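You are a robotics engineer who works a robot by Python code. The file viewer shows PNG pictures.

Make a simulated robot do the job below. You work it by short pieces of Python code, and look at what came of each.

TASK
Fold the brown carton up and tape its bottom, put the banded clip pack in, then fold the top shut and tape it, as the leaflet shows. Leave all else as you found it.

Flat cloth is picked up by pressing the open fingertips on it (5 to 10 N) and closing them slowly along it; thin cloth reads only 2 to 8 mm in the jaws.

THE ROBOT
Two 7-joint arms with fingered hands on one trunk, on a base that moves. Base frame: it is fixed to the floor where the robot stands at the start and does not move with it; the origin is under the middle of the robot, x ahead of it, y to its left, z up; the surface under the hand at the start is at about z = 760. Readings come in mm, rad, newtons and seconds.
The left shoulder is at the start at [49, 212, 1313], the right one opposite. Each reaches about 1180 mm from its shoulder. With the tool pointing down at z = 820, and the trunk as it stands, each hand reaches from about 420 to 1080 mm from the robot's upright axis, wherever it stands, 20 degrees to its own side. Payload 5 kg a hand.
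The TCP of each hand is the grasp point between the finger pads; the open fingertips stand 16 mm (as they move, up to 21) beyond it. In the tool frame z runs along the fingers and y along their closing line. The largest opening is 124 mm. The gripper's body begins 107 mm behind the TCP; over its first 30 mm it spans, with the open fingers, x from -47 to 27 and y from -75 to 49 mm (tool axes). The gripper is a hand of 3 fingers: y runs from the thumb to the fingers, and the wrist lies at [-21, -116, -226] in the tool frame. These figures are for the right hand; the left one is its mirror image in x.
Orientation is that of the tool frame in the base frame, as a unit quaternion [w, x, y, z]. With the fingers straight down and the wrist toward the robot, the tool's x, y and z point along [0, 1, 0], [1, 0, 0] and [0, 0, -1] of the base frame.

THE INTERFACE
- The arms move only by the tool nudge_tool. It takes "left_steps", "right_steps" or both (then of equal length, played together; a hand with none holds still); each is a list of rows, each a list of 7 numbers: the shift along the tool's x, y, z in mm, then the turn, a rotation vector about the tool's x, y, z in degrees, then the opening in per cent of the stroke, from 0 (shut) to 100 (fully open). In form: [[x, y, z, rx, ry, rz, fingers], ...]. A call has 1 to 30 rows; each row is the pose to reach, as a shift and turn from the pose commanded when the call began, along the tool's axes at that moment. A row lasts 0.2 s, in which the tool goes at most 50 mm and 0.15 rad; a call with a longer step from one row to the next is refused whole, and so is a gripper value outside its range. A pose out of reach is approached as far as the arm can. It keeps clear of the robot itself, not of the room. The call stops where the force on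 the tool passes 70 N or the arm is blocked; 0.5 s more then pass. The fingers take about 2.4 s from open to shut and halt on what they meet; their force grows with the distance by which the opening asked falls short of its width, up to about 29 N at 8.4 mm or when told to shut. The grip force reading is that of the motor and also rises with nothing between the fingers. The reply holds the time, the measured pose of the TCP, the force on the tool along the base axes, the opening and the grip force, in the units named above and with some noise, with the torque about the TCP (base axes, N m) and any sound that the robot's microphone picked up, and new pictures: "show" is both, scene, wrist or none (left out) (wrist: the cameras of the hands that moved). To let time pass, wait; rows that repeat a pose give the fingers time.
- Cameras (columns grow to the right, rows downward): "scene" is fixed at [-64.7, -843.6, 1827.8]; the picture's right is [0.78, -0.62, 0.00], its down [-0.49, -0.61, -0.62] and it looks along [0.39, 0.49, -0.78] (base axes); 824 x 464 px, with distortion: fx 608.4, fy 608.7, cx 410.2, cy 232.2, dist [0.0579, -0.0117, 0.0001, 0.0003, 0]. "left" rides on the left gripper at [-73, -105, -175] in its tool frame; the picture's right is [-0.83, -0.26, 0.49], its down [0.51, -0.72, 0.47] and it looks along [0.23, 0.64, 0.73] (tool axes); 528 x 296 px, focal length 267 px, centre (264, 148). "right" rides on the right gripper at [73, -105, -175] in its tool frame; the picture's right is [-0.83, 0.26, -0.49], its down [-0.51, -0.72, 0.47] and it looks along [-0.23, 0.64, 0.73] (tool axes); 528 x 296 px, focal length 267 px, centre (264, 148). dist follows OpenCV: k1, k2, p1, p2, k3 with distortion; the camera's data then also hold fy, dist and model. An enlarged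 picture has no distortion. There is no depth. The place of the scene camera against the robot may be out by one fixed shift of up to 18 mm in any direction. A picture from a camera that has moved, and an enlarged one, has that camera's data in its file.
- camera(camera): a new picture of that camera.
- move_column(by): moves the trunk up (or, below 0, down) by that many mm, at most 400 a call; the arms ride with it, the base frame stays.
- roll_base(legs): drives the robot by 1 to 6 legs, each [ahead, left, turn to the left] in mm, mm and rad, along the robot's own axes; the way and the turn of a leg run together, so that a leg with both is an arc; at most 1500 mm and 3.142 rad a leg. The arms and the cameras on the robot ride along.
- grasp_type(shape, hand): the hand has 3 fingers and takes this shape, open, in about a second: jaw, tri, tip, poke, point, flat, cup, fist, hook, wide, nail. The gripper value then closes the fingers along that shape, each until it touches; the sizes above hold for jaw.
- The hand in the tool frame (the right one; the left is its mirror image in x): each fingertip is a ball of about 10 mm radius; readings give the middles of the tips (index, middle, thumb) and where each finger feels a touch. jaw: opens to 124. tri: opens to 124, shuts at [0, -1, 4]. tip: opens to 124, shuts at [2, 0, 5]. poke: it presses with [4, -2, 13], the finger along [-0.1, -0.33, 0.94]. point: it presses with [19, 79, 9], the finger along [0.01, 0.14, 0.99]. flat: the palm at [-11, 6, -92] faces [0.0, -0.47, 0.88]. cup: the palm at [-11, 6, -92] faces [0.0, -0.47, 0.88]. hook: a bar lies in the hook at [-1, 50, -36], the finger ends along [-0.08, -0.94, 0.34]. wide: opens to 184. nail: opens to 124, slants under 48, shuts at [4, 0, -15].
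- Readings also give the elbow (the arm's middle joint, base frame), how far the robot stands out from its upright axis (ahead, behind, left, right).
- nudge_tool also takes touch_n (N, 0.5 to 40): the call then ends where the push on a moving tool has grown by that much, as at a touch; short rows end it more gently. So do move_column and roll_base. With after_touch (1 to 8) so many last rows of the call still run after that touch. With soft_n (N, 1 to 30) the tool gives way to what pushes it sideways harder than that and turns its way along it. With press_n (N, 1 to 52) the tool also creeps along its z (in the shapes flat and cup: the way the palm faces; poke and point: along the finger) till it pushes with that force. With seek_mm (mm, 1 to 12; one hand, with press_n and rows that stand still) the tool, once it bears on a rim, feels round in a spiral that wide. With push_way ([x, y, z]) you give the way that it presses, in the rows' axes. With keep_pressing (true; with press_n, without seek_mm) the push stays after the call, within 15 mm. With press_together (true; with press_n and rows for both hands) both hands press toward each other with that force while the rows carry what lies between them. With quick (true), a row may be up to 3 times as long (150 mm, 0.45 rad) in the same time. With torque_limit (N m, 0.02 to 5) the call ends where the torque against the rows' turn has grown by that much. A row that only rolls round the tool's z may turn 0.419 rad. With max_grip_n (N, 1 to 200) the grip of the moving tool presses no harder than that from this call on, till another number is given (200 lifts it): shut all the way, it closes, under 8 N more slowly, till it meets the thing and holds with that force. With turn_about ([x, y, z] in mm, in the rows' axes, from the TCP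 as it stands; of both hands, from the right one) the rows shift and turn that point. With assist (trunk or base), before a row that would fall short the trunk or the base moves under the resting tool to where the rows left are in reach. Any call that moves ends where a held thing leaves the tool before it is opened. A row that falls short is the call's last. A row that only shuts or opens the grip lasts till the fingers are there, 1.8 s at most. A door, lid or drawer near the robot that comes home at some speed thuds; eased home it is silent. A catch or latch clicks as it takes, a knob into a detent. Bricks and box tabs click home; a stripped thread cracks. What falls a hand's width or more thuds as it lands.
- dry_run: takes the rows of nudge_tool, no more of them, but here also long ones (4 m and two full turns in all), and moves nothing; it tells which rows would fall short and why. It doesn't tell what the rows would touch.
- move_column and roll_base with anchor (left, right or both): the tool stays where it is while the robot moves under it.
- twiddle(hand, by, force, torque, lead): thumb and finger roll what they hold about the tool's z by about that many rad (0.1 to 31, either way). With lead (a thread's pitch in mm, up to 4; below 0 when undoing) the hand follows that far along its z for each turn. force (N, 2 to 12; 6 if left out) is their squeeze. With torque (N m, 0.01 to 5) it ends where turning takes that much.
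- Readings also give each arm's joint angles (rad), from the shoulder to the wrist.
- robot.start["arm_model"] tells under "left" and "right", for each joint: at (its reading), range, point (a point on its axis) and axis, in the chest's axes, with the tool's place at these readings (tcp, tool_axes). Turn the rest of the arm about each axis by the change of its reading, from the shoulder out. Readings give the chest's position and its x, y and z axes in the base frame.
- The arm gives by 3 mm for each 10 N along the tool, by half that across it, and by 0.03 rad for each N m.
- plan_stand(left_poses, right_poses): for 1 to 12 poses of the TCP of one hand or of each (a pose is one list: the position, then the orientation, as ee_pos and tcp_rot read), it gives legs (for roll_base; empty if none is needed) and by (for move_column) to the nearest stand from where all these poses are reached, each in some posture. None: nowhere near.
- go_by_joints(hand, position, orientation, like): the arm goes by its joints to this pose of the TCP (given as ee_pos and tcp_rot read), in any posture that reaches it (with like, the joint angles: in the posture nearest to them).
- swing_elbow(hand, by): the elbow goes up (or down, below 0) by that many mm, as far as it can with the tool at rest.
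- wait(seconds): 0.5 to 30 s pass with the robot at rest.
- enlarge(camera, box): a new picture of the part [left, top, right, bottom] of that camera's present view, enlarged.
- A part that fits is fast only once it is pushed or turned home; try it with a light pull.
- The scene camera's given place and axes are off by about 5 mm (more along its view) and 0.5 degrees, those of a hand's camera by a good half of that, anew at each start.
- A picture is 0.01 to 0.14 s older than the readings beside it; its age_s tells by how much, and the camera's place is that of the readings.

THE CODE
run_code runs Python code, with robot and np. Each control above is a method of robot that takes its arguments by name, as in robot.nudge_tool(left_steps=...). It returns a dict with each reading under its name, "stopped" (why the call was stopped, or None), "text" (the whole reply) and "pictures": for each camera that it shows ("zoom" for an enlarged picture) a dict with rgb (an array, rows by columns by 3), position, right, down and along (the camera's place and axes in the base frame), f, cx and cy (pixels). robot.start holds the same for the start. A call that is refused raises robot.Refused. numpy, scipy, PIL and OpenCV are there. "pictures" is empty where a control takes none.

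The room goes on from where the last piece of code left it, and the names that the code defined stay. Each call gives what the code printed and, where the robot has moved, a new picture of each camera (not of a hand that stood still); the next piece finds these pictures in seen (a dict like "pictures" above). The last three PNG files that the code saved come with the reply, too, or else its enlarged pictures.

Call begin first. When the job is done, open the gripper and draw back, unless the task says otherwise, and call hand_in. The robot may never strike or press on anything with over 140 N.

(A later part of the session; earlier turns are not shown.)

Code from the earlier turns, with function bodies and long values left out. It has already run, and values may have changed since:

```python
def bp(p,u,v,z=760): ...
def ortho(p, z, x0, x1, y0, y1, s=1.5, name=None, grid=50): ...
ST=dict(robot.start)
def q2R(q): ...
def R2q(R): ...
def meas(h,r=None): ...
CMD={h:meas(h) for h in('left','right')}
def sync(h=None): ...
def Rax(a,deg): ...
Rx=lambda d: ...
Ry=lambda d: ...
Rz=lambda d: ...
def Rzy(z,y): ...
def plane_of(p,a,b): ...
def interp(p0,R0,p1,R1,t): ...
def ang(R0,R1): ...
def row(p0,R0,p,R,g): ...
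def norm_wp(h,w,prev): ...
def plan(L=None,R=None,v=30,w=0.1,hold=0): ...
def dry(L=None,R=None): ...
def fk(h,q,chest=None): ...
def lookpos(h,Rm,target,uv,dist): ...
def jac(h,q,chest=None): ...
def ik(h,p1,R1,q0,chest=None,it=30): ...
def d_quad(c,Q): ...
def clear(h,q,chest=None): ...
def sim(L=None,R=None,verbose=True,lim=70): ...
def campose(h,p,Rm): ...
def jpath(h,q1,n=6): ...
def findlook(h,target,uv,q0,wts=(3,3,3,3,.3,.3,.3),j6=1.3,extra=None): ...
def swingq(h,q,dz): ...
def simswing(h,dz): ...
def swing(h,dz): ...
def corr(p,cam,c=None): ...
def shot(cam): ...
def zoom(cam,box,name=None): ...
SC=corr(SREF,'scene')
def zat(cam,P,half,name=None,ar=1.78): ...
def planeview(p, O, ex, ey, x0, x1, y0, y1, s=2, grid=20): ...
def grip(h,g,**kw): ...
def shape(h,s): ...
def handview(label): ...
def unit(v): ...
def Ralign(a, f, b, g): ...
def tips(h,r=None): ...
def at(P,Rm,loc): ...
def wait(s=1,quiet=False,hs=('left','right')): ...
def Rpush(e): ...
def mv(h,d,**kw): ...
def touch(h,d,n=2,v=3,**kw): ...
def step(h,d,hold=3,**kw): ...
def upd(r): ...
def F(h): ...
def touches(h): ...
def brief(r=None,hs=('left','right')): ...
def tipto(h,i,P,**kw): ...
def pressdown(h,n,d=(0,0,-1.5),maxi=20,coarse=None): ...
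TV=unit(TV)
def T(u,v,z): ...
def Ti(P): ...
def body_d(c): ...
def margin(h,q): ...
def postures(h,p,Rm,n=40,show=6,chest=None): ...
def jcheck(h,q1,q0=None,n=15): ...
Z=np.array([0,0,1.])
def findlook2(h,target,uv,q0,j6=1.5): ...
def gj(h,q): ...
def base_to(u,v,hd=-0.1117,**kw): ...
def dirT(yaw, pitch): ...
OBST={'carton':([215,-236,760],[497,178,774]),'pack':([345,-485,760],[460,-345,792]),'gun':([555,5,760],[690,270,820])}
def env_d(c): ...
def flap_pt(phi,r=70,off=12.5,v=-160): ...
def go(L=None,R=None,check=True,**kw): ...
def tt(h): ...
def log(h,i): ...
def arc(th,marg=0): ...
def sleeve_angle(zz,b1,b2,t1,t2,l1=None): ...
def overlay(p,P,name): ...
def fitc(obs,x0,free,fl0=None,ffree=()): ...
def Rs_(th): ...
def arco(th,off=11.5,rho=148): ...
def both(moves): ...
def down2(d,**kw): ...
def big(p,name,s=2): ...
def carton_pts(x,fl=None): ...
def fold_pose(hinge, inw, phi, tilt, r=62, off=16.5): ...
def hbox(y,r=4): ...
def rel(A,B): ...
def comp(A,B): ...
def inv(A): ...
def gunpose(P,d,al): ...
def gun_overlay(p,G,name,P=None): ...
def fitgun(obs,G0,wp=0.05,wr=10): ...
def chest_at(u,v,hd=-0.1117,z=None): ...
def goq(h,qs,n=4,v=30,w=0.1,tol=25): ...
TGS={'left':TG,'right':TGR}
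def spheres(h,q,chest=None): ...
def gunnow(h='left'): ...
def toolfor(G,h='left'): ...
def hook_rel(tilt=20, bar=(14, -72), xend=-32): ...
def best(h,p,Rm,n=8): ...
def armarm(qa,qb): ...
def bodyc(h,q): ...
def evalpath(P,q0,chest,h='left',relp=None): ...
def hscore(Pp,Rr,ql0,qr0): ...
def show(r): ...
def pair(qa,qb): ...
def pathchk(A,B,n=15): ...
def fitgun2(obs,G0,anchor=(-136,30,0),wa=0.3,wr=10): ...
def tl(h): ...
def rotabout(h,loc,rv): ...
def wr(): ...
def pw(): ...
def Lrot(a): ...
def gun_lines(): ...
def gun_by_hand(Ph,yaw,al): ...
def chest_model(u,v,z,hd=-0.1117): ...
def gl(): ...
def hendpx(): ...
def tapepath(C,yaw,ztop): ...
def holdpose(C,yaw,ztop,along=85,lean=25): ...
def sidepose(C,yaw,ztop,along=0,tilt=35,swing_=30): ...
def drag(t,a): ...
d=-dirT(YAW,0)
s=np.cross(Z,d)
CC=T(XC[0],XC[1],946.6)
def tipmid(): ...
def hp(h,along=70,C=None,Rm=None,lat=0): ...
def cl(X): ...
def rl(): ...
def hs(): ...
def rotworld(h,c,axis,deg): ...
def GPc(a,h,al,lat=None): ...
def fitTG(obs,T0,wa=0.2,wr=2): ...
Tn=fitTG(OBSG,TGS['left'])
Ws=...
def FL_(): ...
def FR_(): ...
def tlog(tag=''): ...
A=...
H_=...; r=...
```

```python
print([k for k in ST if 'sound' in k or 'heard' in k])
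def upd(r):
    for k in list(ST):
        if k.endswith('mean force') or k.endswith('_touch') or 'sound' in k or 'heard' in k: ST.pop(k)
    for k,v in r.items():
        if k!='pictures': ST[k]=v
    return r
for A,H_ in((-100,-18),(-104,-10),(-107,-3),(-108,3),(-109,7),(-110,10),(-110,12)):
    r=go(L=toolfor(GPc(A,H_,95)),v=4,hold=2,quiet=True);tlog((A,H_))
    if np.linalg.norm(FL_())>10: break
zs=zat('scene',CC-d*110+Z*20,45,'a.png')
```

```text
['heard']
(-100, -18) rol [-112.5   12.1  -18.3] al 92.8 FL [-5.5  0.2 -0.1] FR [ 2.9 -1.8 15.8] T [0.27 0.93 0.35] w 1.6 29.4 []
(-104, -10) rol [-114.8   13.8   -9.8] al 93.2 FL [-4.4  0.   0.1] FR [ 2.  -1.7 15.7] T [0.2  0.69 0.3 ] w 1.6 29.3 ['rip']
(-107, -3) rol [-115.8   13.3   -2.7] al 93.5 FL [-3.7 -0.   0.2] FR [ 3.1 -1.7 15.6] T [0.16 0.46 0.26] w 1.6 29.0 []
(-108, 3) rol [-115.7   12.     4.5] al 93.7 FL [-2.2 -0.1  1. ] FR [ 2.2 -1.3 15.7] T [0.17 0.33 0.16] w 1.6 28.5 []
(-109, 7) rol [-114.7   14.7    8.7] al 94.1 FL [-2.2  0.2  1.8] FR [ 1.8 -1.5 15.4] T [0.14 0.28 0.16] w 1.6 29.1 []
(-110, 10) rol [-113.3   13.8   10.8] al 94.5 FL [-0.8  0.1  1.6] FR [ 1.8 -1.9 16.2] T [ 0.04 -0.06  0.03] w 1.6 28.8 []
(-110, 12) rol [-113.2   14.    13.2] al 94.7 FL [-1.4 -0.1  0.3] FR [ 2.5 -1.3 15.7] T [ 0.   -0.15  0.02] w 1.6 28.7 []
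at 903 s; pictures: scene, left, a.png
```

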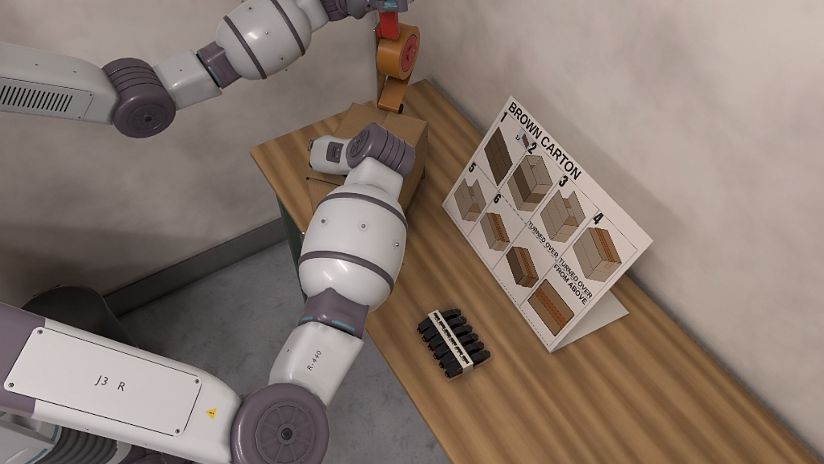

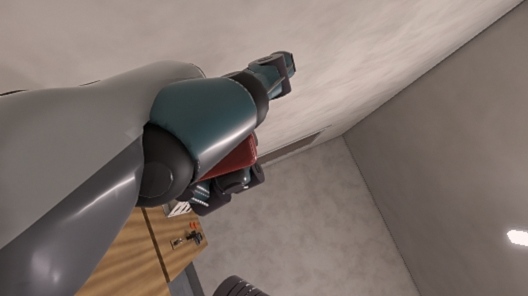

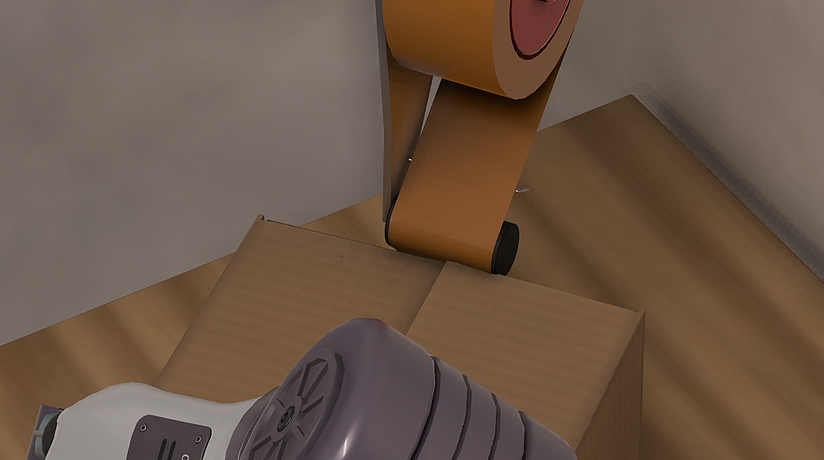

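```python
for A,H_ in((-107,10.5),(-105,9),(-103,8)):
    r=go(L=toolfor(GPc(A,H_,95)),v=4,hold=2,quiet=True);tlog((A,H_))
    if FL_()[2]>5: break
AL=95
def roll(dA,n,N=6,dal=0,k=2.5):
    global A,H_,AL
    for i in range(n):
        H_+=float(np.clip((FL_()[2]-N)/k,-1.5,2));A+=dA;AL+=dal
        r=go(L=toolfor(GPc(A,H_,AL)),v=4,w=0.03,hold=2,quiet=True);tlog((A,round(H_,1),AL))
        if np.linalg.norm(FL_())>16 or r['stopped']: return False
    return True
roll(5,4)
zs=zat('scene',CC-d*100+Z*20,45,'a.png');rl()
```

```text
(-107, 10.5) rol [-112.    13.2   11.8] al 94.3 FL [-1.6  0.4  0.3] FR [ 2.6 -1.4 15.4] T [0.04 0.01 0.11] w 1.6 29.0 []
(-105, 9) rol [-112.1   12.9   10.2] al 93.7 FL [-2.2  0.1  3.7] FR [ 1.7 -1.  15.5] T [0.15 0.46 0.21] w 1.6 29.1 ['rip']
(-103, 8) rol [-111.1   13.4   10.5] al 93.5 FL [-2.4 -0.1  5.1] FR [ 1.6 -1.3 15.8] T [0.14 0.52 0.24] w 1.6 28.8 []
(-98, 7.6, 95) rol [-108.8   13.7    9.7] al 92.8 FL [-3.5  0.2  4.2] FR [ 1.8 -1.3 15.8] T [0.26 0.83 0.36] w 1.6 29.1 []
(-93, 6.9, 95) rol [-106.3   12.9    9.8] al 92.5 FL [-4.8  0.7  5.2] FR [ 1.8 -1.6 15.3] T [0.3  1.12 0.48] w 1.6 29.0 []
(-88, 6.6, 95) rol [-105.8   13.5   10.8] al 92.0 FL [-6.   0.8  2.9] FR [ 2.4 -2.  15.7] T [0.42 1.26 0.58] w 1.6 28.9 []
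(-83, 5.4, 95) rol [-102.8   15.1   10. ] al 91.3 FL [-6.4  0.2  6.5] FR [ 1.8 -1.4 15.3] T [0.52 1.72 0.69] w 1.6 29.6 []
tips [[76.6, -43.6, 12.9], [61.2, -34.2, 24.9], [71.5, 43.1, 15.6]] F [ 1.8 -1.4 15.3] w 61.9 g 2.4 [[73.9, -46.7, 1.0], None, [67.1, 47.3, 3.0]]
at 909 s; pictures: scene, left, a.png
```

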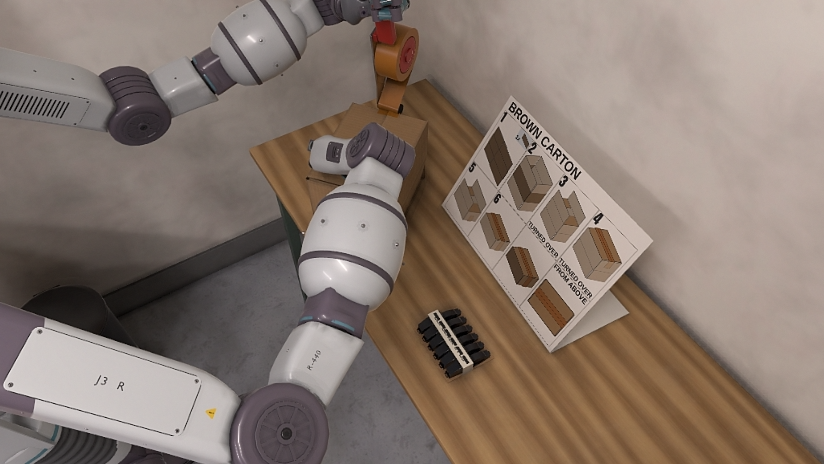

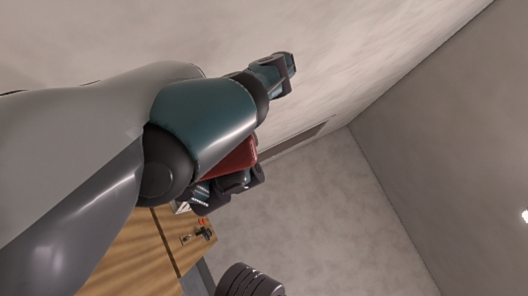

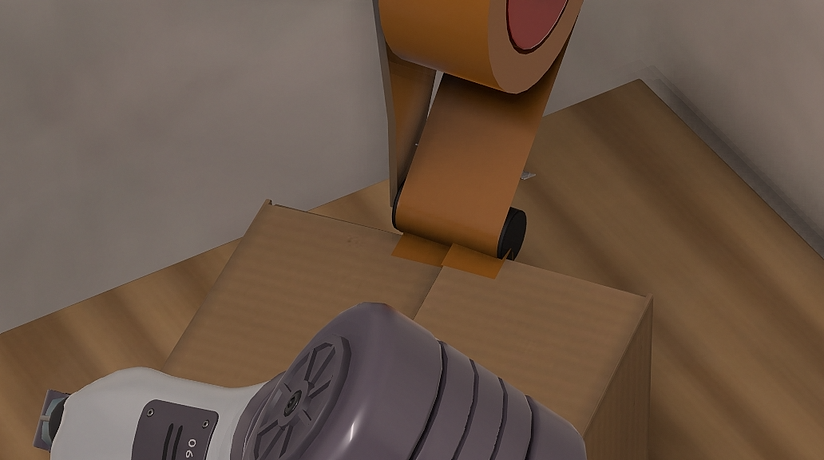

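```python
zs=zat('scene',CC-d*115+Z*10+s*14,38,'a.png')
for A,H_ in((-90,8),(-94,11),(-96,13.5),(-96,15.5)):
    r=go(L=toolfor(GPc(A,H_,95)),v=3,hold=2,quiet=True);tlog((A,H_))
    if FL_()[0]>-1.5: break
zs=zat('scene',CC-d*115+Z*10+s*14,38,'b.png')
```

```text
(-90, 8) rol [-105.2   13.6   10.7] al 92.3 FL [-5.5  0.8  2.7] FR [ 2.4 -2.  15.4] T [0.4  1.07 0.52] w 1.6 29.1 []
(-94, 11) rol [-105.6   12.4   11.6] al 92.9 FL [-4.2  0.   1.1] FR [ 2.4 -2.  15.1] T [0.27 0.81 0.4 ] w 1.6 28.9 []
(-96, 13.5) rol [-105.    12.6   14.2] al 93.3 FL [-3.6  0.2  1.6] FR [ 2.5 -2.  14.9] T [0.2  0.65 0.28] w 1.6 29.0 []
(-96, 15.5) rol [-104.3   13.3   17.2] al 93.5 FL [-3.3  0.6  2.8] FR [ 2.1 -1.6 14.6] T [0.18 0.62 0.25] w 1.6 28.8 []
at 912 s; pictures: scene, left, a.png, b.png
```

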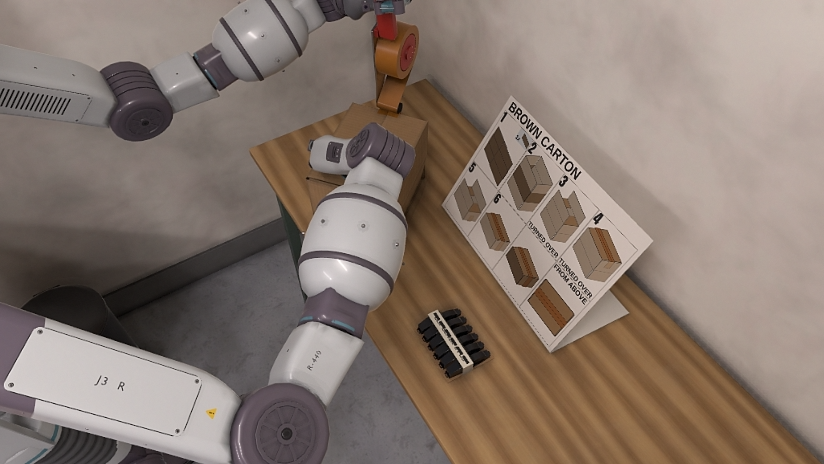

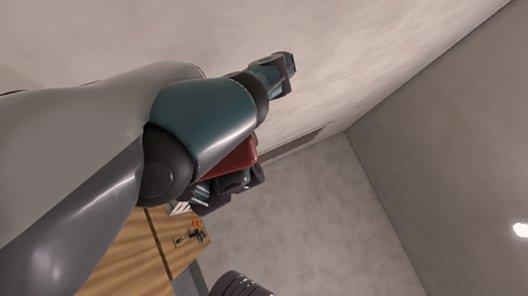

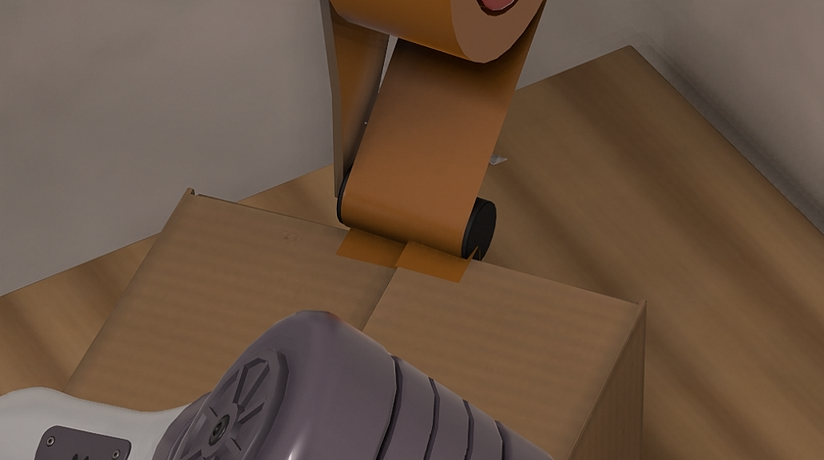

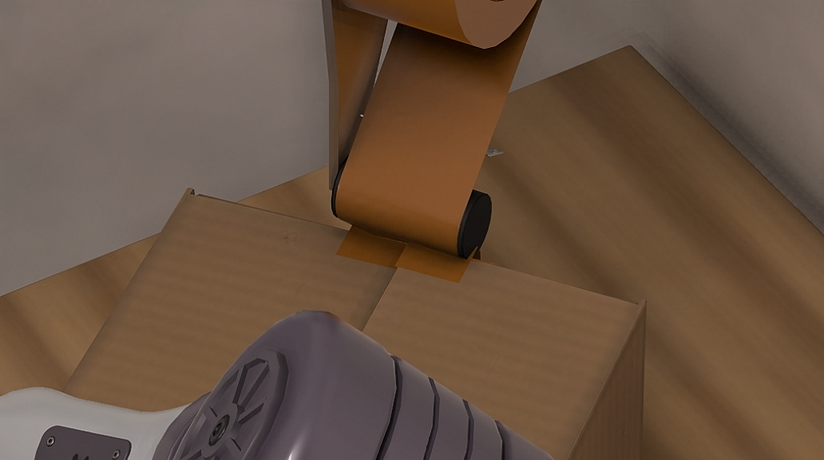

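```python
for H_ in(17.5,19.5,21.5,23.5):
    r=go(L=toolfor(GPc(A,H_,95)),v=3,hold=2,quiet=True);tlog((A,H_))
    if FL_()[0]>-1.3: break
zs=zat('scene',CC-d*115+Z*10+s*14,38,'b.png');gun_overlay(zs,gunnow('left'),'a.png')
```

```text
(-96, 17.5) rol [-103.3   14.    19. ] al 93.7 FL [-2.2 -0.1  3.2] FR [ 1.9 -1.5 15. ] T [0.12 0.29 0.15] w 1.6 29.1 []
(-96, 19.5) rol [-97.8  12.9  18.9] al 94.6 FL [-0.3  0.1  2. ] FR [ 1.1 -1.3 15.2] T [-0.03 -0.24 -0.04] w 1.6 29.1 []
at 914 s; pictures: scene, left, b.png, a.png
```

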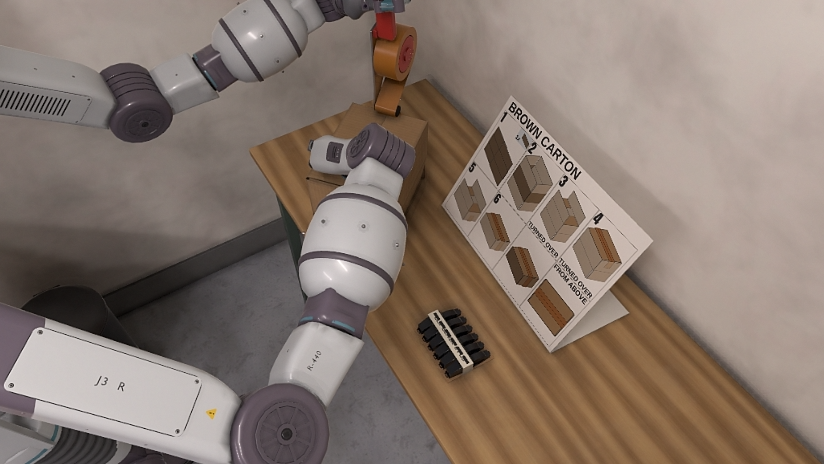

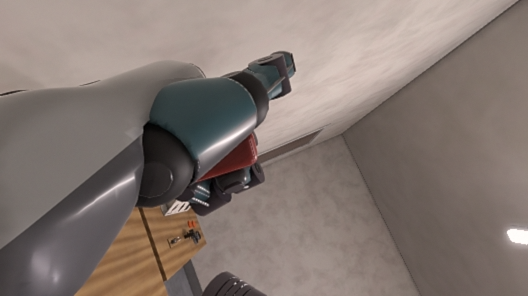

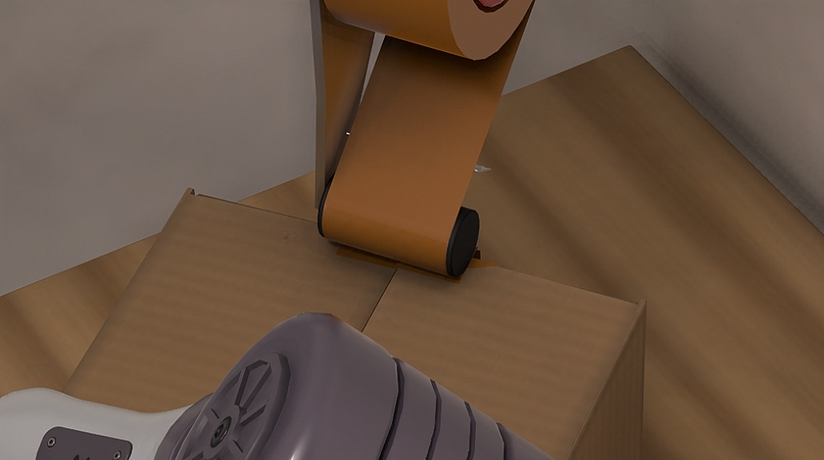

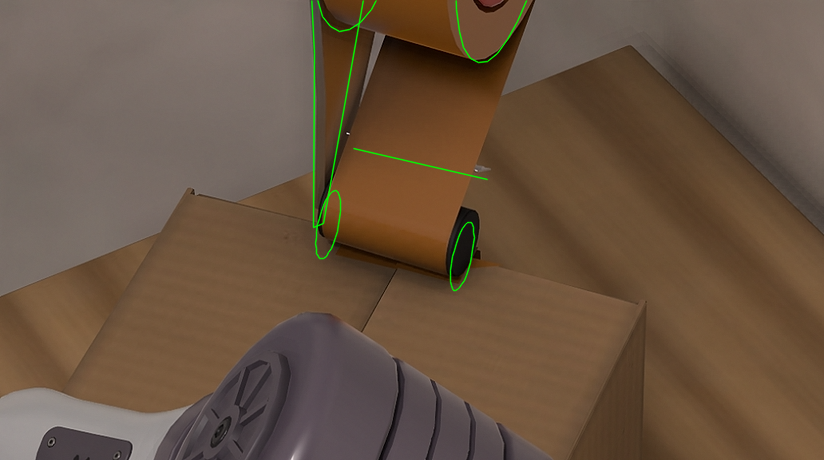

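```python
H_=18.5;go(L=toolfor(GPc(A,H_,95)),hold=2,quiet=True);tlog()
roll(6,8,N=5,dal=-1,k=3)
zs=zat('scene',CC-d*90+Z*10+s*14,42,'a.png');rl()
```

```text
rol [-96.9  12.7  18.8] al 94.9 FL [-0.3  0.2  2.4] FR [ 1.5 -1.9 13.8] T [-0.04 -0.24 -0.06] w 1.6 29.3 []
(-90, 17.6, 94) rol [-91.6  13.4  18.4] al 93.7 FL [ 0.4 -0.4  3.9] FR [ 1.7 -1.4 14.8] T [-0.05 -0.14 -0.06] w 1.6 29.3 []
(-84, 17.3, 93) rol [-82.3  13.8  17.1] al 93.1 FL [-0.2  0.2  2.2] FR [ 1.6 -0.8 14.2] T [-0.02 -0.38 -0.02] w 1.6 29.4 ['rip']
(-78, 16.3, 92) rol [-79.6  13.   18.5] al 91.8 FL [ 0.2 -0.2  4. ] FR [ 1.9 -1.6 14.4] T [-0.04 -0.11 -0.04] w 1.6 29.0 []
(-72, 16.0, 91) rol [-73.2  11.9  19.1] al 90.7 FL [0.2 0.5 3.3] FR [ 1.5 -1.7 14.5] T [-0.03 -0.16  0.02] w 1.6 29.3 []
(-66, 15.4, 90) rol [-69.4  13.2  17.8] al 89.1 FL [-0.4  0.   4.8] FR [ 0.9 -1.6 14.1] T [0.03 0.12 0.09] w 1.6 28.9 []
(-60, 15.3, 89) rol [-63.4  14.7  17.1] al 88.3 FL [-0.5  0.3  6.3] FR [ 0.9 -1.  14. ] T [0.03 0.23 0.04] w 1.6 28.4 ['rip']
(-54, 15.8, 88) rol [-56.5  13.8  16.3] al 87.6 FL [-0.4  0.2  2.3] FR [ 1.3 -1.7 14.2] T [-0.02 -0.17  0.01] w 1.6 29.2 []
(-48, 14.9, 87) rol [-51.8  14.7  17. ] al 86.4 FL [-0.2 -0.1  4.4] FR [ 1.2 -2.  13.4] T [0.01 0.07 0.1 ] w 1.6 28.4 []
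tips [[77.8, -42.0, 12.6], [61.7, -34.6, 24.8], [71.9, 42.7, 15.2]] F [ 1.2 -2.  13.4] w 62.1 g 2.7 [[73.6, -47.1, 1.0], None, [67.2, 47.2, 2.5]]
at 923 s; pictures: scene, left, a.png
```

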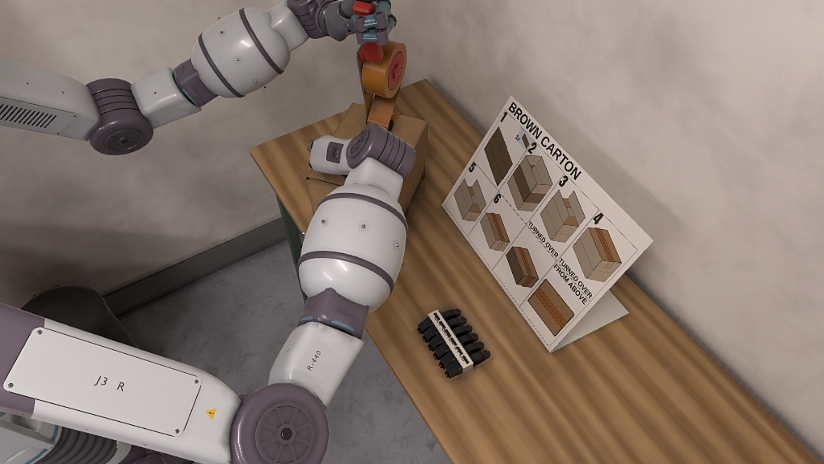

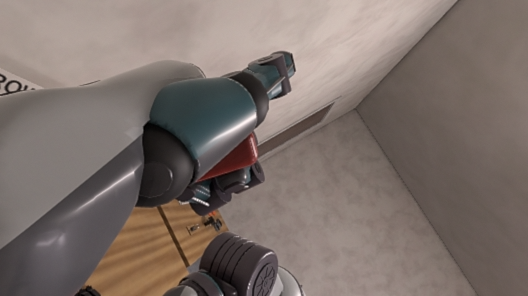

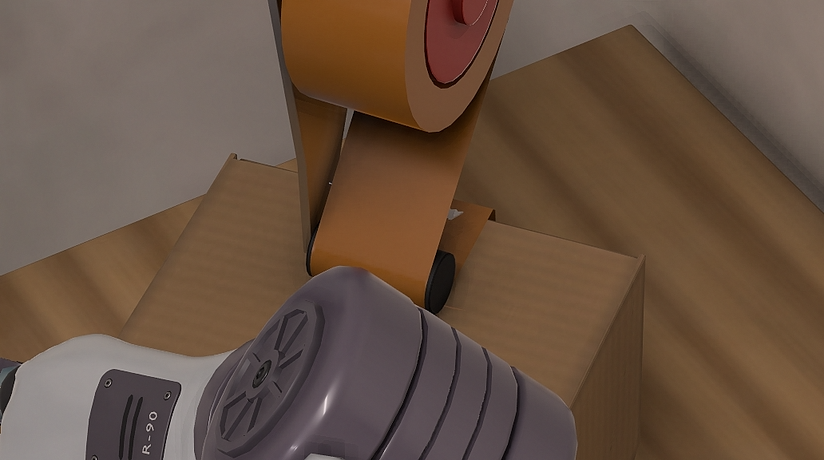

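```python
sim(L=toolfor(GPc(24,15,84)),R=(CMD['right'][0]+TV*0.1,),lim=60)
roll(6,12,N=5.5,dal=-0.25,k=4)
rl();pr=zoom('right',[150,120,463,296],'b.png');zs=zat('scene',CC-d*50+Z*10+s*14,50,'a.png')
```

```text
left rows 4 err 0.0 q [ 0.68  0.22 -0.3   1.6   1.97 -1.12  0.39] elbow [ 18. 229. 987.] {}
right rows 4 err 0.2 q [ 0.94  0.62 -0.94  1.66  1.63 -1.06 -1.82] elbow [ -28. -542. 1104.] {}
arm-arm (17, 'roller', 'tip', 3)
(-42, 14.6, 86.75) rol [-44.3  14.2  15.9] al 86.3 FL [-0.7 -0.   4.5] FR [ 1.2 -1.4 14.4] T [-0.01  0.07  0.04] w 1.6 29.2 ['rip']
(-36, 14.4, 86.5) rol [-39.9  14.4  17.1] al 85.9 FL [-0.2  0.1  4.7] FR [ 0.8 -1.5 13.5] T [ 0.06  0.06 -0.01] w 1.6 29.4 []
(-30, 14.2, 86.25) rol [-33.9  15.2  16.6] al 85.5 FL [-0.6  0.3  5.4] FR [ 1.3 -1.3 14.1] T [0.03 0.25 0.03] w 1.6 28.9 []
(-24, 14.1, 86.0) rol [-27.3  13.5  15.4] al 85.3 FL [-0.4 -0.2  6.1] FR [ 1.2 -1.3 13.8] T [0.06 0.23 0.08] w 1.6 28.6 []
(-18, 14.3, 85.75) rol [-21.3  12.8  16.4] al 84.9 FL [-1.  -0.2  4.4] FR [ 1.6 -1.2 14.5] T [0.06 0.   0.09] w 1.6 28.8 ['rip']
(-12, 14.0, 85.5) rol [-13.7  13.1  16.1] al 85.1 FL [-0.4 -0.4  3.5] FR [ 1.4 -1.7 14. ] T [ 0.02 -0.    0.05] w 1.6 29.1 []
(-6, 13.5, 85.25) rol [-9.9 14.9 16.7] al 84.5 FL [-0.4  0.   5.5] FR [ 1.2 -1.6 14.2] T [0.01 0.22 0.07] w 1.6 28.8 []
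(0, 13.5, 85.0) rol [-1.4 12.8 15.8] al 84.5 FL [-0.6 -0.2  5.2] FR [ 0.8 -1.2 14.4] T [0.1  0.2  0.11] w 1.6 29.5 ['rip']
(6, 13.4, 84.75) rol [ 2.3 14.1 15.7] al 84.0 FL [-0.3 -0.1  4.9] FR [ 1.1 -1.5 13.7] T [0.05 0.17 0.04] w 1.6 28.7 []
(12, 13.3, 84.5) rol [ 9.9 13.2 15.1] al 83.8 FL [-0.3  0.3  5.2] FR [ 1.3 -1.2 13.8] T [0.04 0.15 0.12] w 1.6 28.2 []
(18, 13.2, 84.25) rol [12.7 11.7 16.1] al 83.2 FL [-0.5  0.1  5.7] FR [ 1.2 -1.6 14. ] T [0.04 0.27 0.13] w 1.6 29.0 ['rip']
(24, 13.3, 84.0) rol [22.3 13.1 15.8] al 83.4 FL [-0.6 -0.2  5.4] FR [ 0.8 -1.6 13.8] T [0.08 0.24 0.13] w 1.6 28.8 []
tips [[77.8, -42.0, 12.6], [61.7, -34.6, 24.8], [73.0, 42.5, 14.7]] F [ 0.8 -1.6 13.8] w 62.1 g 2.0 [[73.6, -47.1, 1.0], None, [68.1, 47.0, 2.5]]
at 934 s; pictures: scene, left, b.png, a.png
```

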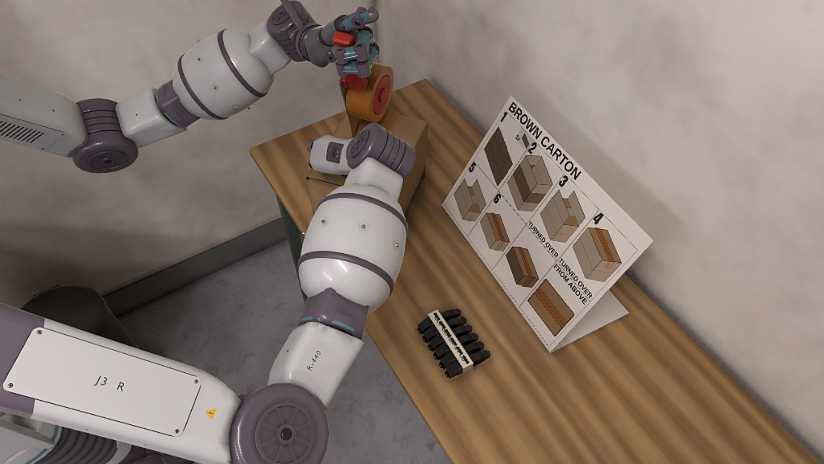

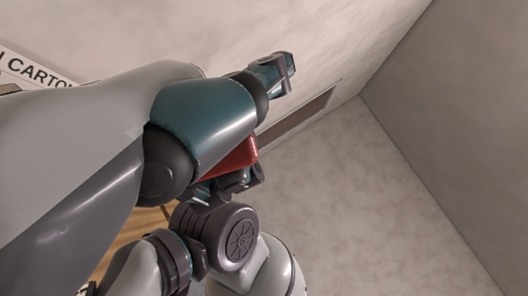

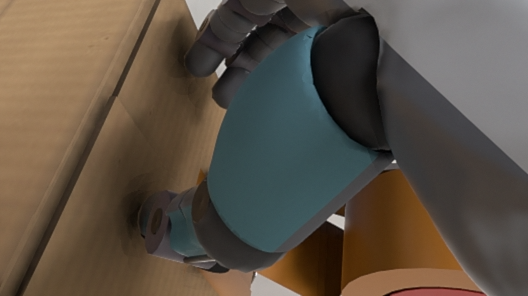

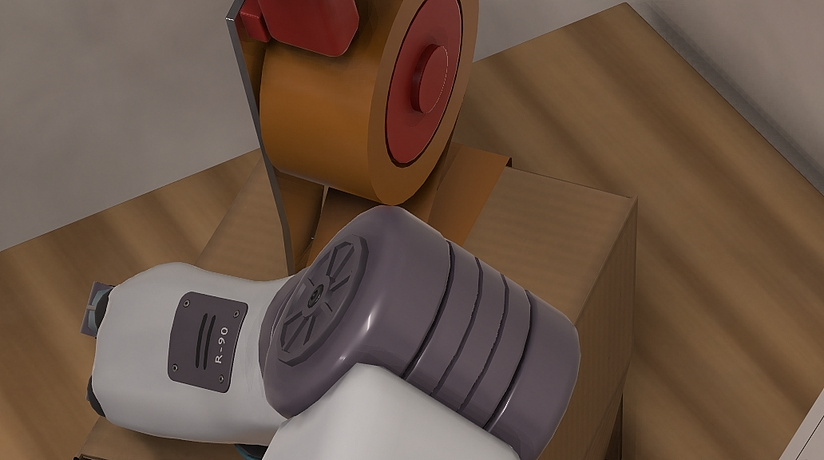

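```python
for i in range(6):
    step('right',Z*2,hold=2);rl();print('   FL',FL_().round(1),ST.get('heard'))
    if F('right')[2]<0.8: break
pr=zoom('right',[150,90,463,266],'b.png')
```

```text
tips [[77.5, -42.0, 12.7], [61.4, -34.7, 24.9], [72.7, 42.5, 15.2]] F [ 1.4 -1.8 11.2] w 62.1 g 2.5 [[73.1, -47.7, 0.7], None, None]
   FL [-0.4 -0.3  5.7] None
STOPPED: stopped in row 3 (right hand): the held thing left the tool; the commanded pose is now the measured one
right p [ 373.2 -115.8  967.7] z [ 0.53  0.37 -0.77] y [-0.54  0.84  0.03] F [-1.29  1.87  8.11] T [0.22, 0.16, -0.01] w 61.1 g 0.0 err [-3.1  1.9  3.2] touch [[351.2, -81.4, 948.0], None, None]
tips [[77.1, -33.2, 13.5], [59.3, -33.4, 28.1], [72.3, 46.8, 17.9]] F [ 0.1 -2.3  8.1] w 61.1 g 0.0 [[74.2, -34.5, 1.4], None, None]
   FL [0.1 0.5 5.9] None
tips [[78.6, -32.3, 13.6], [60.2, -33.5, 28.6], [73.4, 46.8, 18.8]] F [0.2 0.1 2.1] w 59.4 g 0.1 [[75.5, -34.8, 1.7], None, None]
   FL [ 0.1 -0.   2.3] None
tips [[76.2, -36.3, 15.9], [58.4, -35.1, 31.4], [71.4, 45.3, 22.0]] F [-0.1 -0.3  0.1] w 60.9 g 0.1 []
   FL [ 0.5 -0.3  3.6] None
at 938 s; pictures: scene, right, b.png
```

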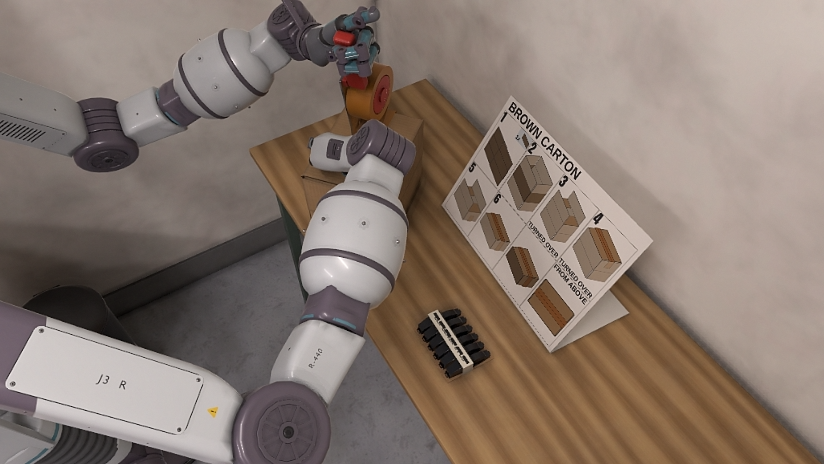

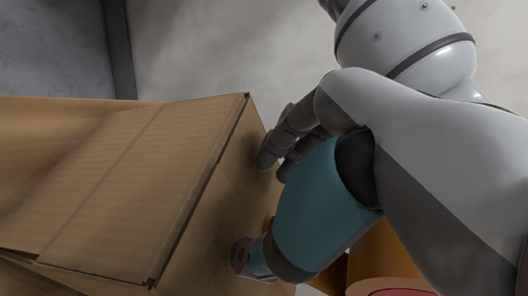

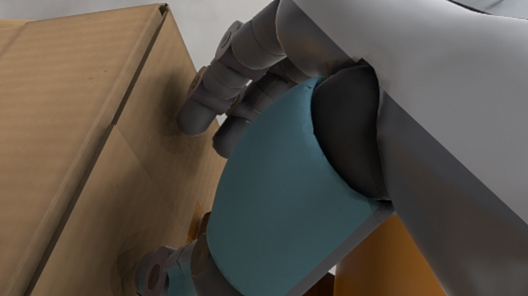

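```python
p0,R0=CMD['right']
Rv=Rzy(-Z*np.cos(.35)-d*np.sin(.35),-s)
Ws=[(p0+Z*20+d*15,R0),(CC+d*120+s*110+Z*70,Rv),(CC+d*110+s*190+Z*70,Rv)]
sim(R=Ws,L=(CMD['left'][0]+TV*0.1,),lim=80)
go(R=Ws,v=20,hold=1,quiet=True);tlog()
zr=zoom('right',[100,60,420,240],'a.png');zs=zat('scene',CC+Z*10,70,'b.png')
```

```text
left rows 10 err 0.0 q [ 0.68  0.23 -0.31  1.6   1.98 -1.11  0.39] elbow [ 19. 233. 986.] {}
right rows 10 err 0.0 q [ 1.21  0.62 -0.96  1.25  1.79 -1.52 -1.85] elbow [  34. -548. 1193.] {}
arm-arm (43, 'roller', 'tip', 0)
 rol [18.6 13.8 17.4] al 82.9 FL [0.5 0.  4.6] FR [1.  0.5 0.3] T [-0.04 -0.06 -0.01] w 1.6 29.3 []
at 942 s; pictures: scene, right, a.png, b.png
```

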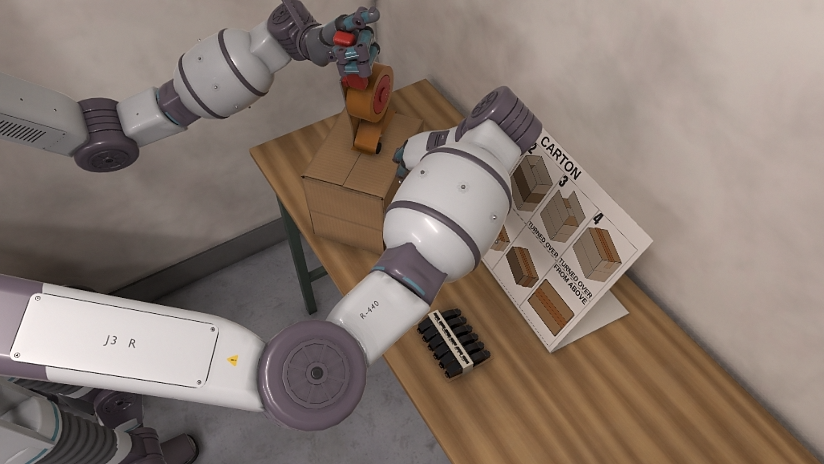

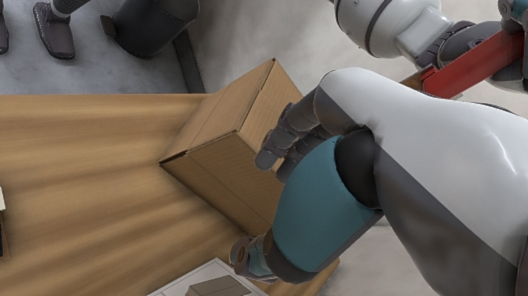

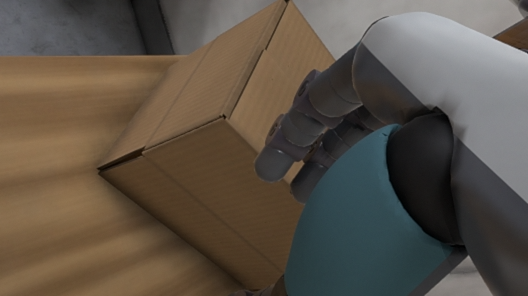

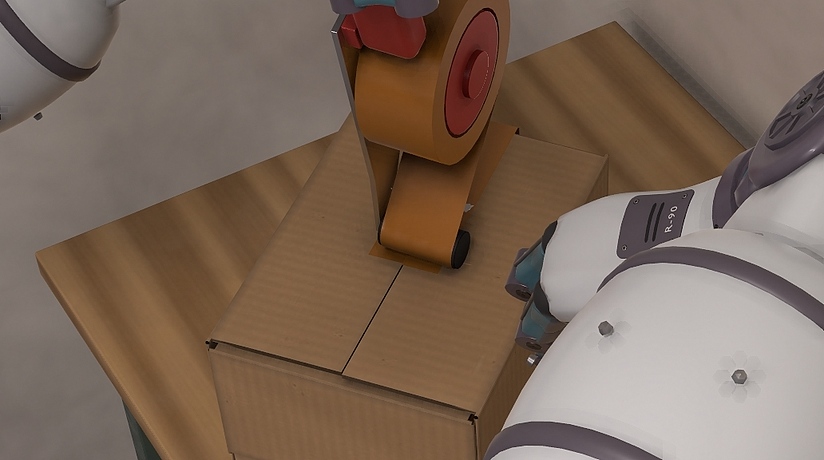

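```python
for nm,u,v in(('seam near',342,374),('seam mid',403,265),('near-left',208,344),('near-right',478,417),('far-right',607,155),('tape l',369,253),('tape r',438,272),('tape far r',519,130)):
    print(nm,cl(bp(zs,u,v,949.5)))
print('roller end',cl(bp(zs,461,249,949.5+12)))
gun_overlay(zs,gunnow('left'),'a.png')
```

```text
seam near [120.    3.2   2.9]
seam mid [23.3  2.5  2.9]
near-left [124.3 -81.7   2.9]
near-right [124.8  90.7   2.9]
far-right [-115.1   88.9    2.9]
tape l [ 20.6 -21.4   2.9]
tape r [21.8 25.1  2.9]
tape far r [-119.    26.6    2.9]
roller end [ 9.7 36.1 14.9]
at 942 s; pictures: a.png
```

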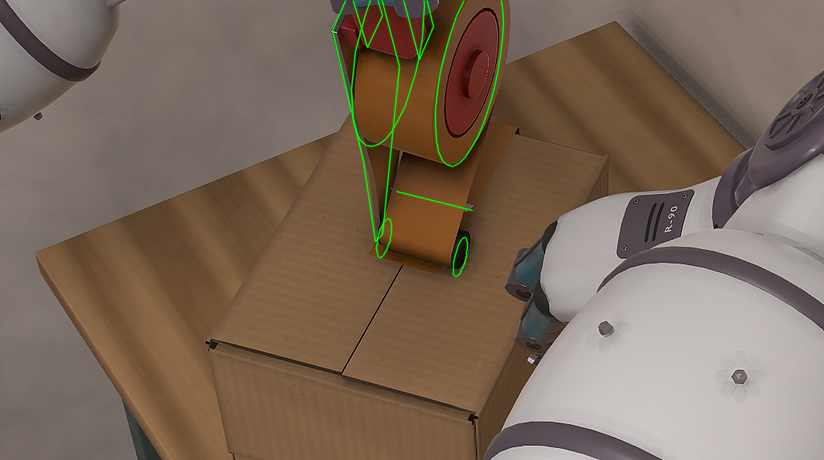

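```python
for SEAM in(9,5.0): go(L=toolfor(GPc(A,H_,AL)),v=3,hold=1,quiet=True)
tlog()
def sidep(a,lat,h,tilt=15,sw=35,lean=10):
    e=Rz(-sw)@(-s);t=np.radians(tilt);z=-Z*np.cos(t)+e*np.sin(t)-d*np.tan(np.radians(lean))
    return (CC+d*a+s*lat+Z*h,Rzy(z,e+Z*np.tan(t)))
Lp=[toolfor(GPc(100,15,42)),toolfor(GPc(135,5,35)),toolfor(GPc(135,-55,35)),toolfor(GPc(140,-55,60))]
Q=sim(L=Lp,R=(CMD['right'][0]+TV*0.1,),lim=80)
for sw in(0,35,60):
    Q2=sim(R=[sidep(40,150,70,sw=sw),sidep(-30,60,50,sw=sw),sidep(-30,60,18,sw=sw)],lim=80);q=Q2['right'][-1]
    print(min(pair(ql,q) for ql in Q['left'][len(Q['left'])//3:]))
    o=SC['position'];tg=CC+d*123+s*3-Z*40;dd=unit(tg-o);print('occl',min((round(np.linalg.norm(np.cross(c-o,dd))-r_),n) for n,c,r_ in spheres('right',q)))
```

```text
rol [19.1  8.6 17.5] al 83.0 FL [-0.1  1.   4.2] FR [ 0.1 -0.6 -0.2] T [ 0.03 -0.12  0.13] w 1.6 28.6 []
left rows 22 err 0.0 q [ 0.46  0.27 -0.58  1.93  1.6  -0.93  0.22] elbow [-75. 255. 937.] {}
right rows 22 err 0.1 q [ 1.2   0.61 -0.94  1.26  1.78 -1.53 -1.85] elbow [  34. -547. 1189.] {}
arm-arm (53, 'roll', 'knuckle', 9)
right rows 11 err 0.4 q [ 1.31  0.16 -1.    0.65  1.86 -1.63 -1.9 ] elbow [ 135. -351. 1198.] {}
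(-51, 'tip', 'elbow')
occl (-23, 'fore')
right rows 14 err 0.3 q [ 1.1   0.39 -0.92  1.15  1.79 -1.12 -1.32] elbow [  60. -453. 1127.] {}
(22, 'knuckle', 'fore')
occl (-3, 'fore')
right rows 18 err 0.3 q [ 1.01  0.5  -0.95  1.41  1.51 -0.75 -0.77] elbow [  17. -497. 1107.] {}
(-22, 'roll', 'cam')
occl (-7, 'fore')
at 943 s; pictures: scene, left
```

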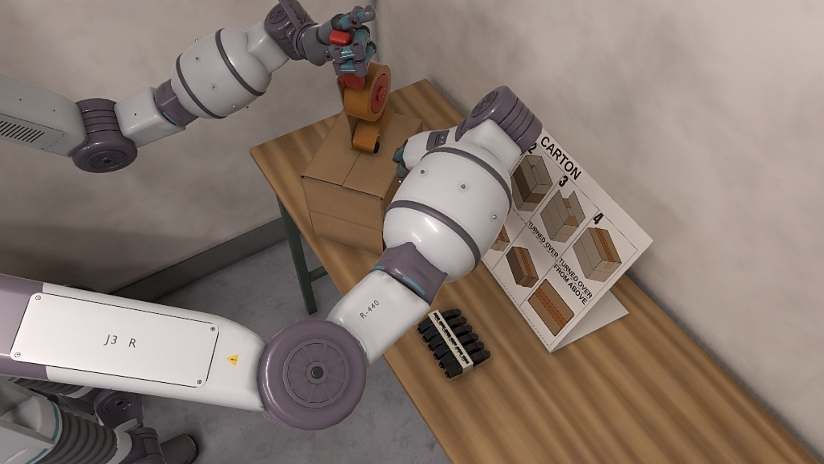

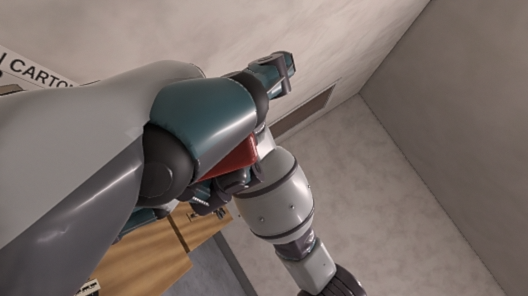

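```python
roll(5,8,N=4.5,dal=-2.5,k=3)
zs=zat('scene',CC+Z*10,70,'b.png');print([cl(bp(zs,u,v,949.5)) for u,v in((342,374),)])
```

```text
(29, 13.2, 81.5) rol [24.7  8.7 16.8] al 80.7 FL [-0.6  0.3  3.3] FR [ 0.2  0.  -0.1] T [ 0.01 -0.1   0.07] w 1.6 28.9 []
(34, 12.8, 79.0) rol [28.5  5.6 15.3] al 78.0 FL [0.  0.  3.8] FR [ 0.2  0.1 -0.2] T [ 0.05 -0.11  0.11] w 1.6 28.7 []
(39, 12.5, 76.5) rol [35.3  7.5 15.3] al 75.6 FL [-0.2 -0.   3.6] FR [ 0.  -0.  -0.1] T [ 0.01 -0.06  0.12] w 1.6 29.3 ['rip']
(44, 12.2, 74.0) rol [41.9  5.7 14.1] al 73.7 FL [ 0.  -0.2  4.2] FR [ 0.  0. -0.] T [0.01 0.11 0.09] w 1.5 29.1 []
(49, 12.1, 71.5) rol [46.4  6.6 13.4] al 71.0 FL [-0.5 -0.1  3.2] FR [-0.2  0.2 -0.1] T [-0.04 -0.09 -0.  ] w 1.6 20.1 []
(54, 11.7, 69.0) rol [52.   7.1 14.7] al 68.7 FL [-0.4 -0.1  3.4] FR [ 0.  -0.1 -0.1] T [-0.04  0.01  0.02] w 1.5 20.4 ['rip']
(59, 11.3, 66.5) rol [56.3  6.4 13. ] al 66.1 FL [-0.3 -0.   3.3] FR [-0.  -0.  -0.2] T [ 0.01 -0.01  0.09] w 1.5 28.2 []
(64, 10.9, 64.0) rol [62.8  5.3 13. ] al 63.6 FL [-0.2 -0.   3.6] FR [ 0.2 -0.2  0.1] T [-0.04 -0.08  0.06] w 1.5 23.6 []
[array([120. ,   3.2,   2.9])]
at 956 s; pictures: scene, left, b.png
```

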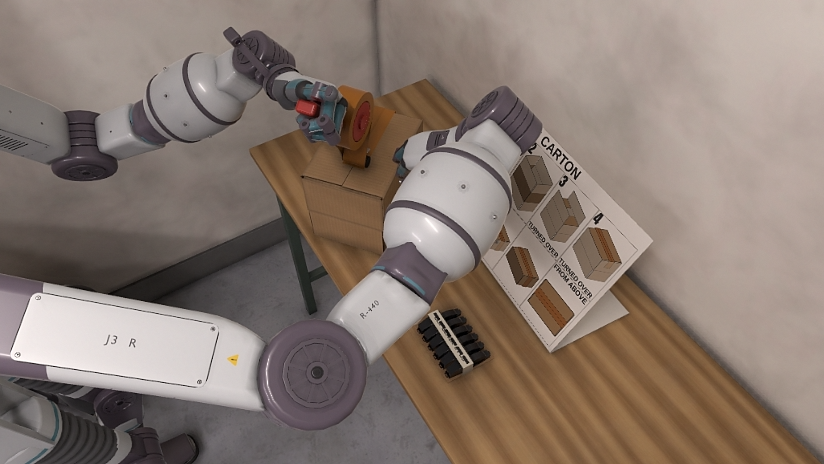

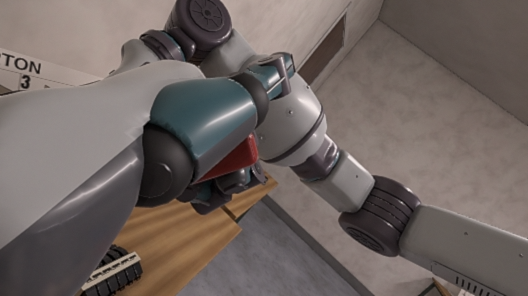

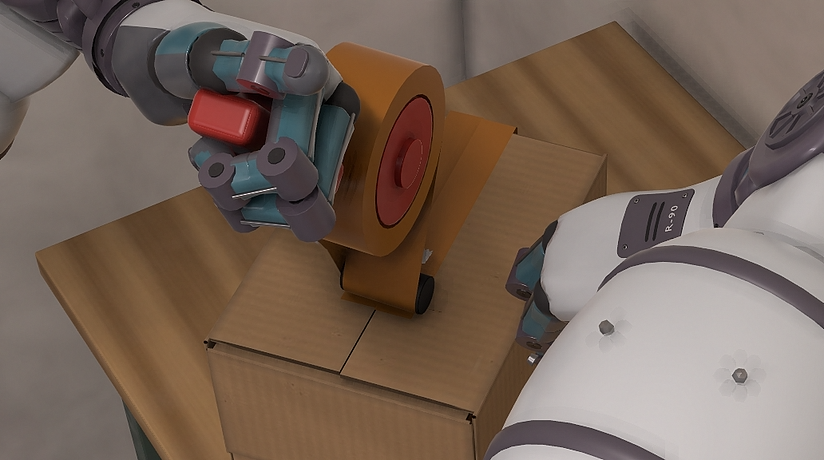

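```python
roll(5,8,N=4.5,dal=-3,k=1.5)
Lp=[toolfor(GPc(135,5,35)),toolfor(GPc(135,-55,35)),toolfor(GPc(140,-55,60))]
QL=sim(L=Lp,lim=80)['left']
out=[]
for a_ in(-20,20,60):
  for sw in(15,30,45):
    for tilt,lean in((15,0),(25,0),(20,15)):
      for q0 in([1.2,0.6,-1.0,1.25,1.8,-1.3,-1.4],[1.45,0.75,-1.35,1.25,2.0,-1.2,-1.3]):
        q,e=ik('right',*sidep(a_,62,18,tilt,sw,lean),q0,it=50)
        if e>2: continue
        pc=min(pair(ql,q) for ql in QL[::3]);out.append((pc,a_,sw,tilt,lean,q.round(2),round(clear('right',q)['leaf'][0]),round(fk('right',q)[2][3][2])))
out.sort(key=lambda o:-o[0][0])
for o in out[:10]: print(o)
print(ST['right_elbow'])
```

```text
(69, 10.3, 61.0) rol [67.2  5.5 13.6] al 60.4 FL [-0.  -0.   3.9] FR [-0.2  0.2  0.1] T [-0.03 -0.01  0.06] w 1.6 29.5 []
(74, 9.9, 58.0) rol [71.5  6.9 10.8] al 57.5 FL [ 0.1 -0.9  3.6] FR [ 0.2 -0.1  0.2] T [-0.02  0.    0.02] w 1.2 20.3 ['rip']
(79, 9.3, 55.0) rol [74.7  5.4 12.7] al 54.4 FL [-0.2  0.6  3.6] FR [-0.2  0.  -0. ] T [0.02 0.1  0.16] w 1.1 28.8 []
(84, 8.7, 52.0) rol [81.1  6.4 11.5] al 51.6 FL [-0.1  0.4  3.6] FR [ 0.5 -0.1  0.4] T [-0.03  0.04  0.04] w 1.1 28.9 []
(89, 8.0, 49.0) rol [87.4  5.5 10.6] al 48.5 FL [-0.1 -0.1  3.5] FR [ 0.  -0.1 -0.6] T [-0.    0.05  0.09] w 1.2 29.2 []
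(94, 7.4, 46.0) rol [90.1  6.8  9.2] al 45.5 FL [-0.5  0.3  3.8] FR [0.4 0.2 0.2] T [0.01 0.21 0.16] w 1.1 29.1 ['rip']
(99, 6.9, 43.0) rol [96.7  6.9  7.8] al 42.8 FL [-0.4  0.1  3.7] FR [0.1 0.  0. ] T [0.01 0.21 0.12] w 1.1 28.7 []
(104, 6.3, 40.0) rol [101.2   6.8   9.6] al 39.4 FL [ 0.1 -0.3  3.3] FR [-0.1  0.   0.1] T [-0.01  0.07  0.04] w 1.1 26.3 []
left rows 10 err 0.0 q [ 0.46  0.28 -0.58  1.92  1.61 -0.93  0.22] elbow [-74. 257. 940.] {}
((65, 'knuckle', 'fore'), 20, 30, 25, 0, array([ 1.25,  0.49, -1.24,  1.09,  2.25, -1.16, -1.48]), 171, 1184)
((63, 'knuckle', 'fore'), 20, 30, 15, 0, array([ 1.32,  0.49, -1.33,  1.15,  2.11, -1.13, -1.35]), 179, 1210)
((53, 'roll', 'knuckle'), 20, 15, 20, 15, array([ 1.24,  0.49, -1.22,  1.1 ,  2.23, -1.21, -1.75]), 168, 1181)
((51, 'knuckle', 'fore'), -20, 30, 20, 15, array([ 1.2 ,  0.48, -1.19,  1.14,  2.21, -0.99, -1.6 ]), 150, 1168)
((50, 'roll', 'palm'), 20, 30, 20, 15, array([ 1.17,  0.58, -1.19,  1.27,  2.21, -0.96, -1.58]), 175, 1166)
((47, 'roll', 'cam'), -20, 45, 25, 0, array([ 1.23,  0.51, -1.24,  1.18,  2.16, -0.89, -1.28]), 160, 1178)
((45, 'roll', 'cam'), -20, 45, 15, 0, array([ 1.32,  0.49, -1.35,  1.2 ,  2.02, -0.9 , -1.1 ]), 163, 1210)
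((44, 'tip', 'elbow'), -20, 30, 15, 0, array([ 1.34,  0.39, -1.32,  0.99,  2.12, -1.17, -1.39]), 154, 1213)
((44, 'knuckle', 'fore'), 20, 30, 20, 15, array([ 1.02,  0.5 , -0.89,  1.27,  1.95, -1.1 , -1.48]), 175, 1110)
((43, 'tip', 'fore'), 20, 30, 25, 0, array([ 1.11,  0.42, -0.94,  1.09,  1.99, -1.29, -1.4 ]), 171, 1135)
[34.8, -546.5, 1190.2]
at 969 s; pictures: scene, left
```

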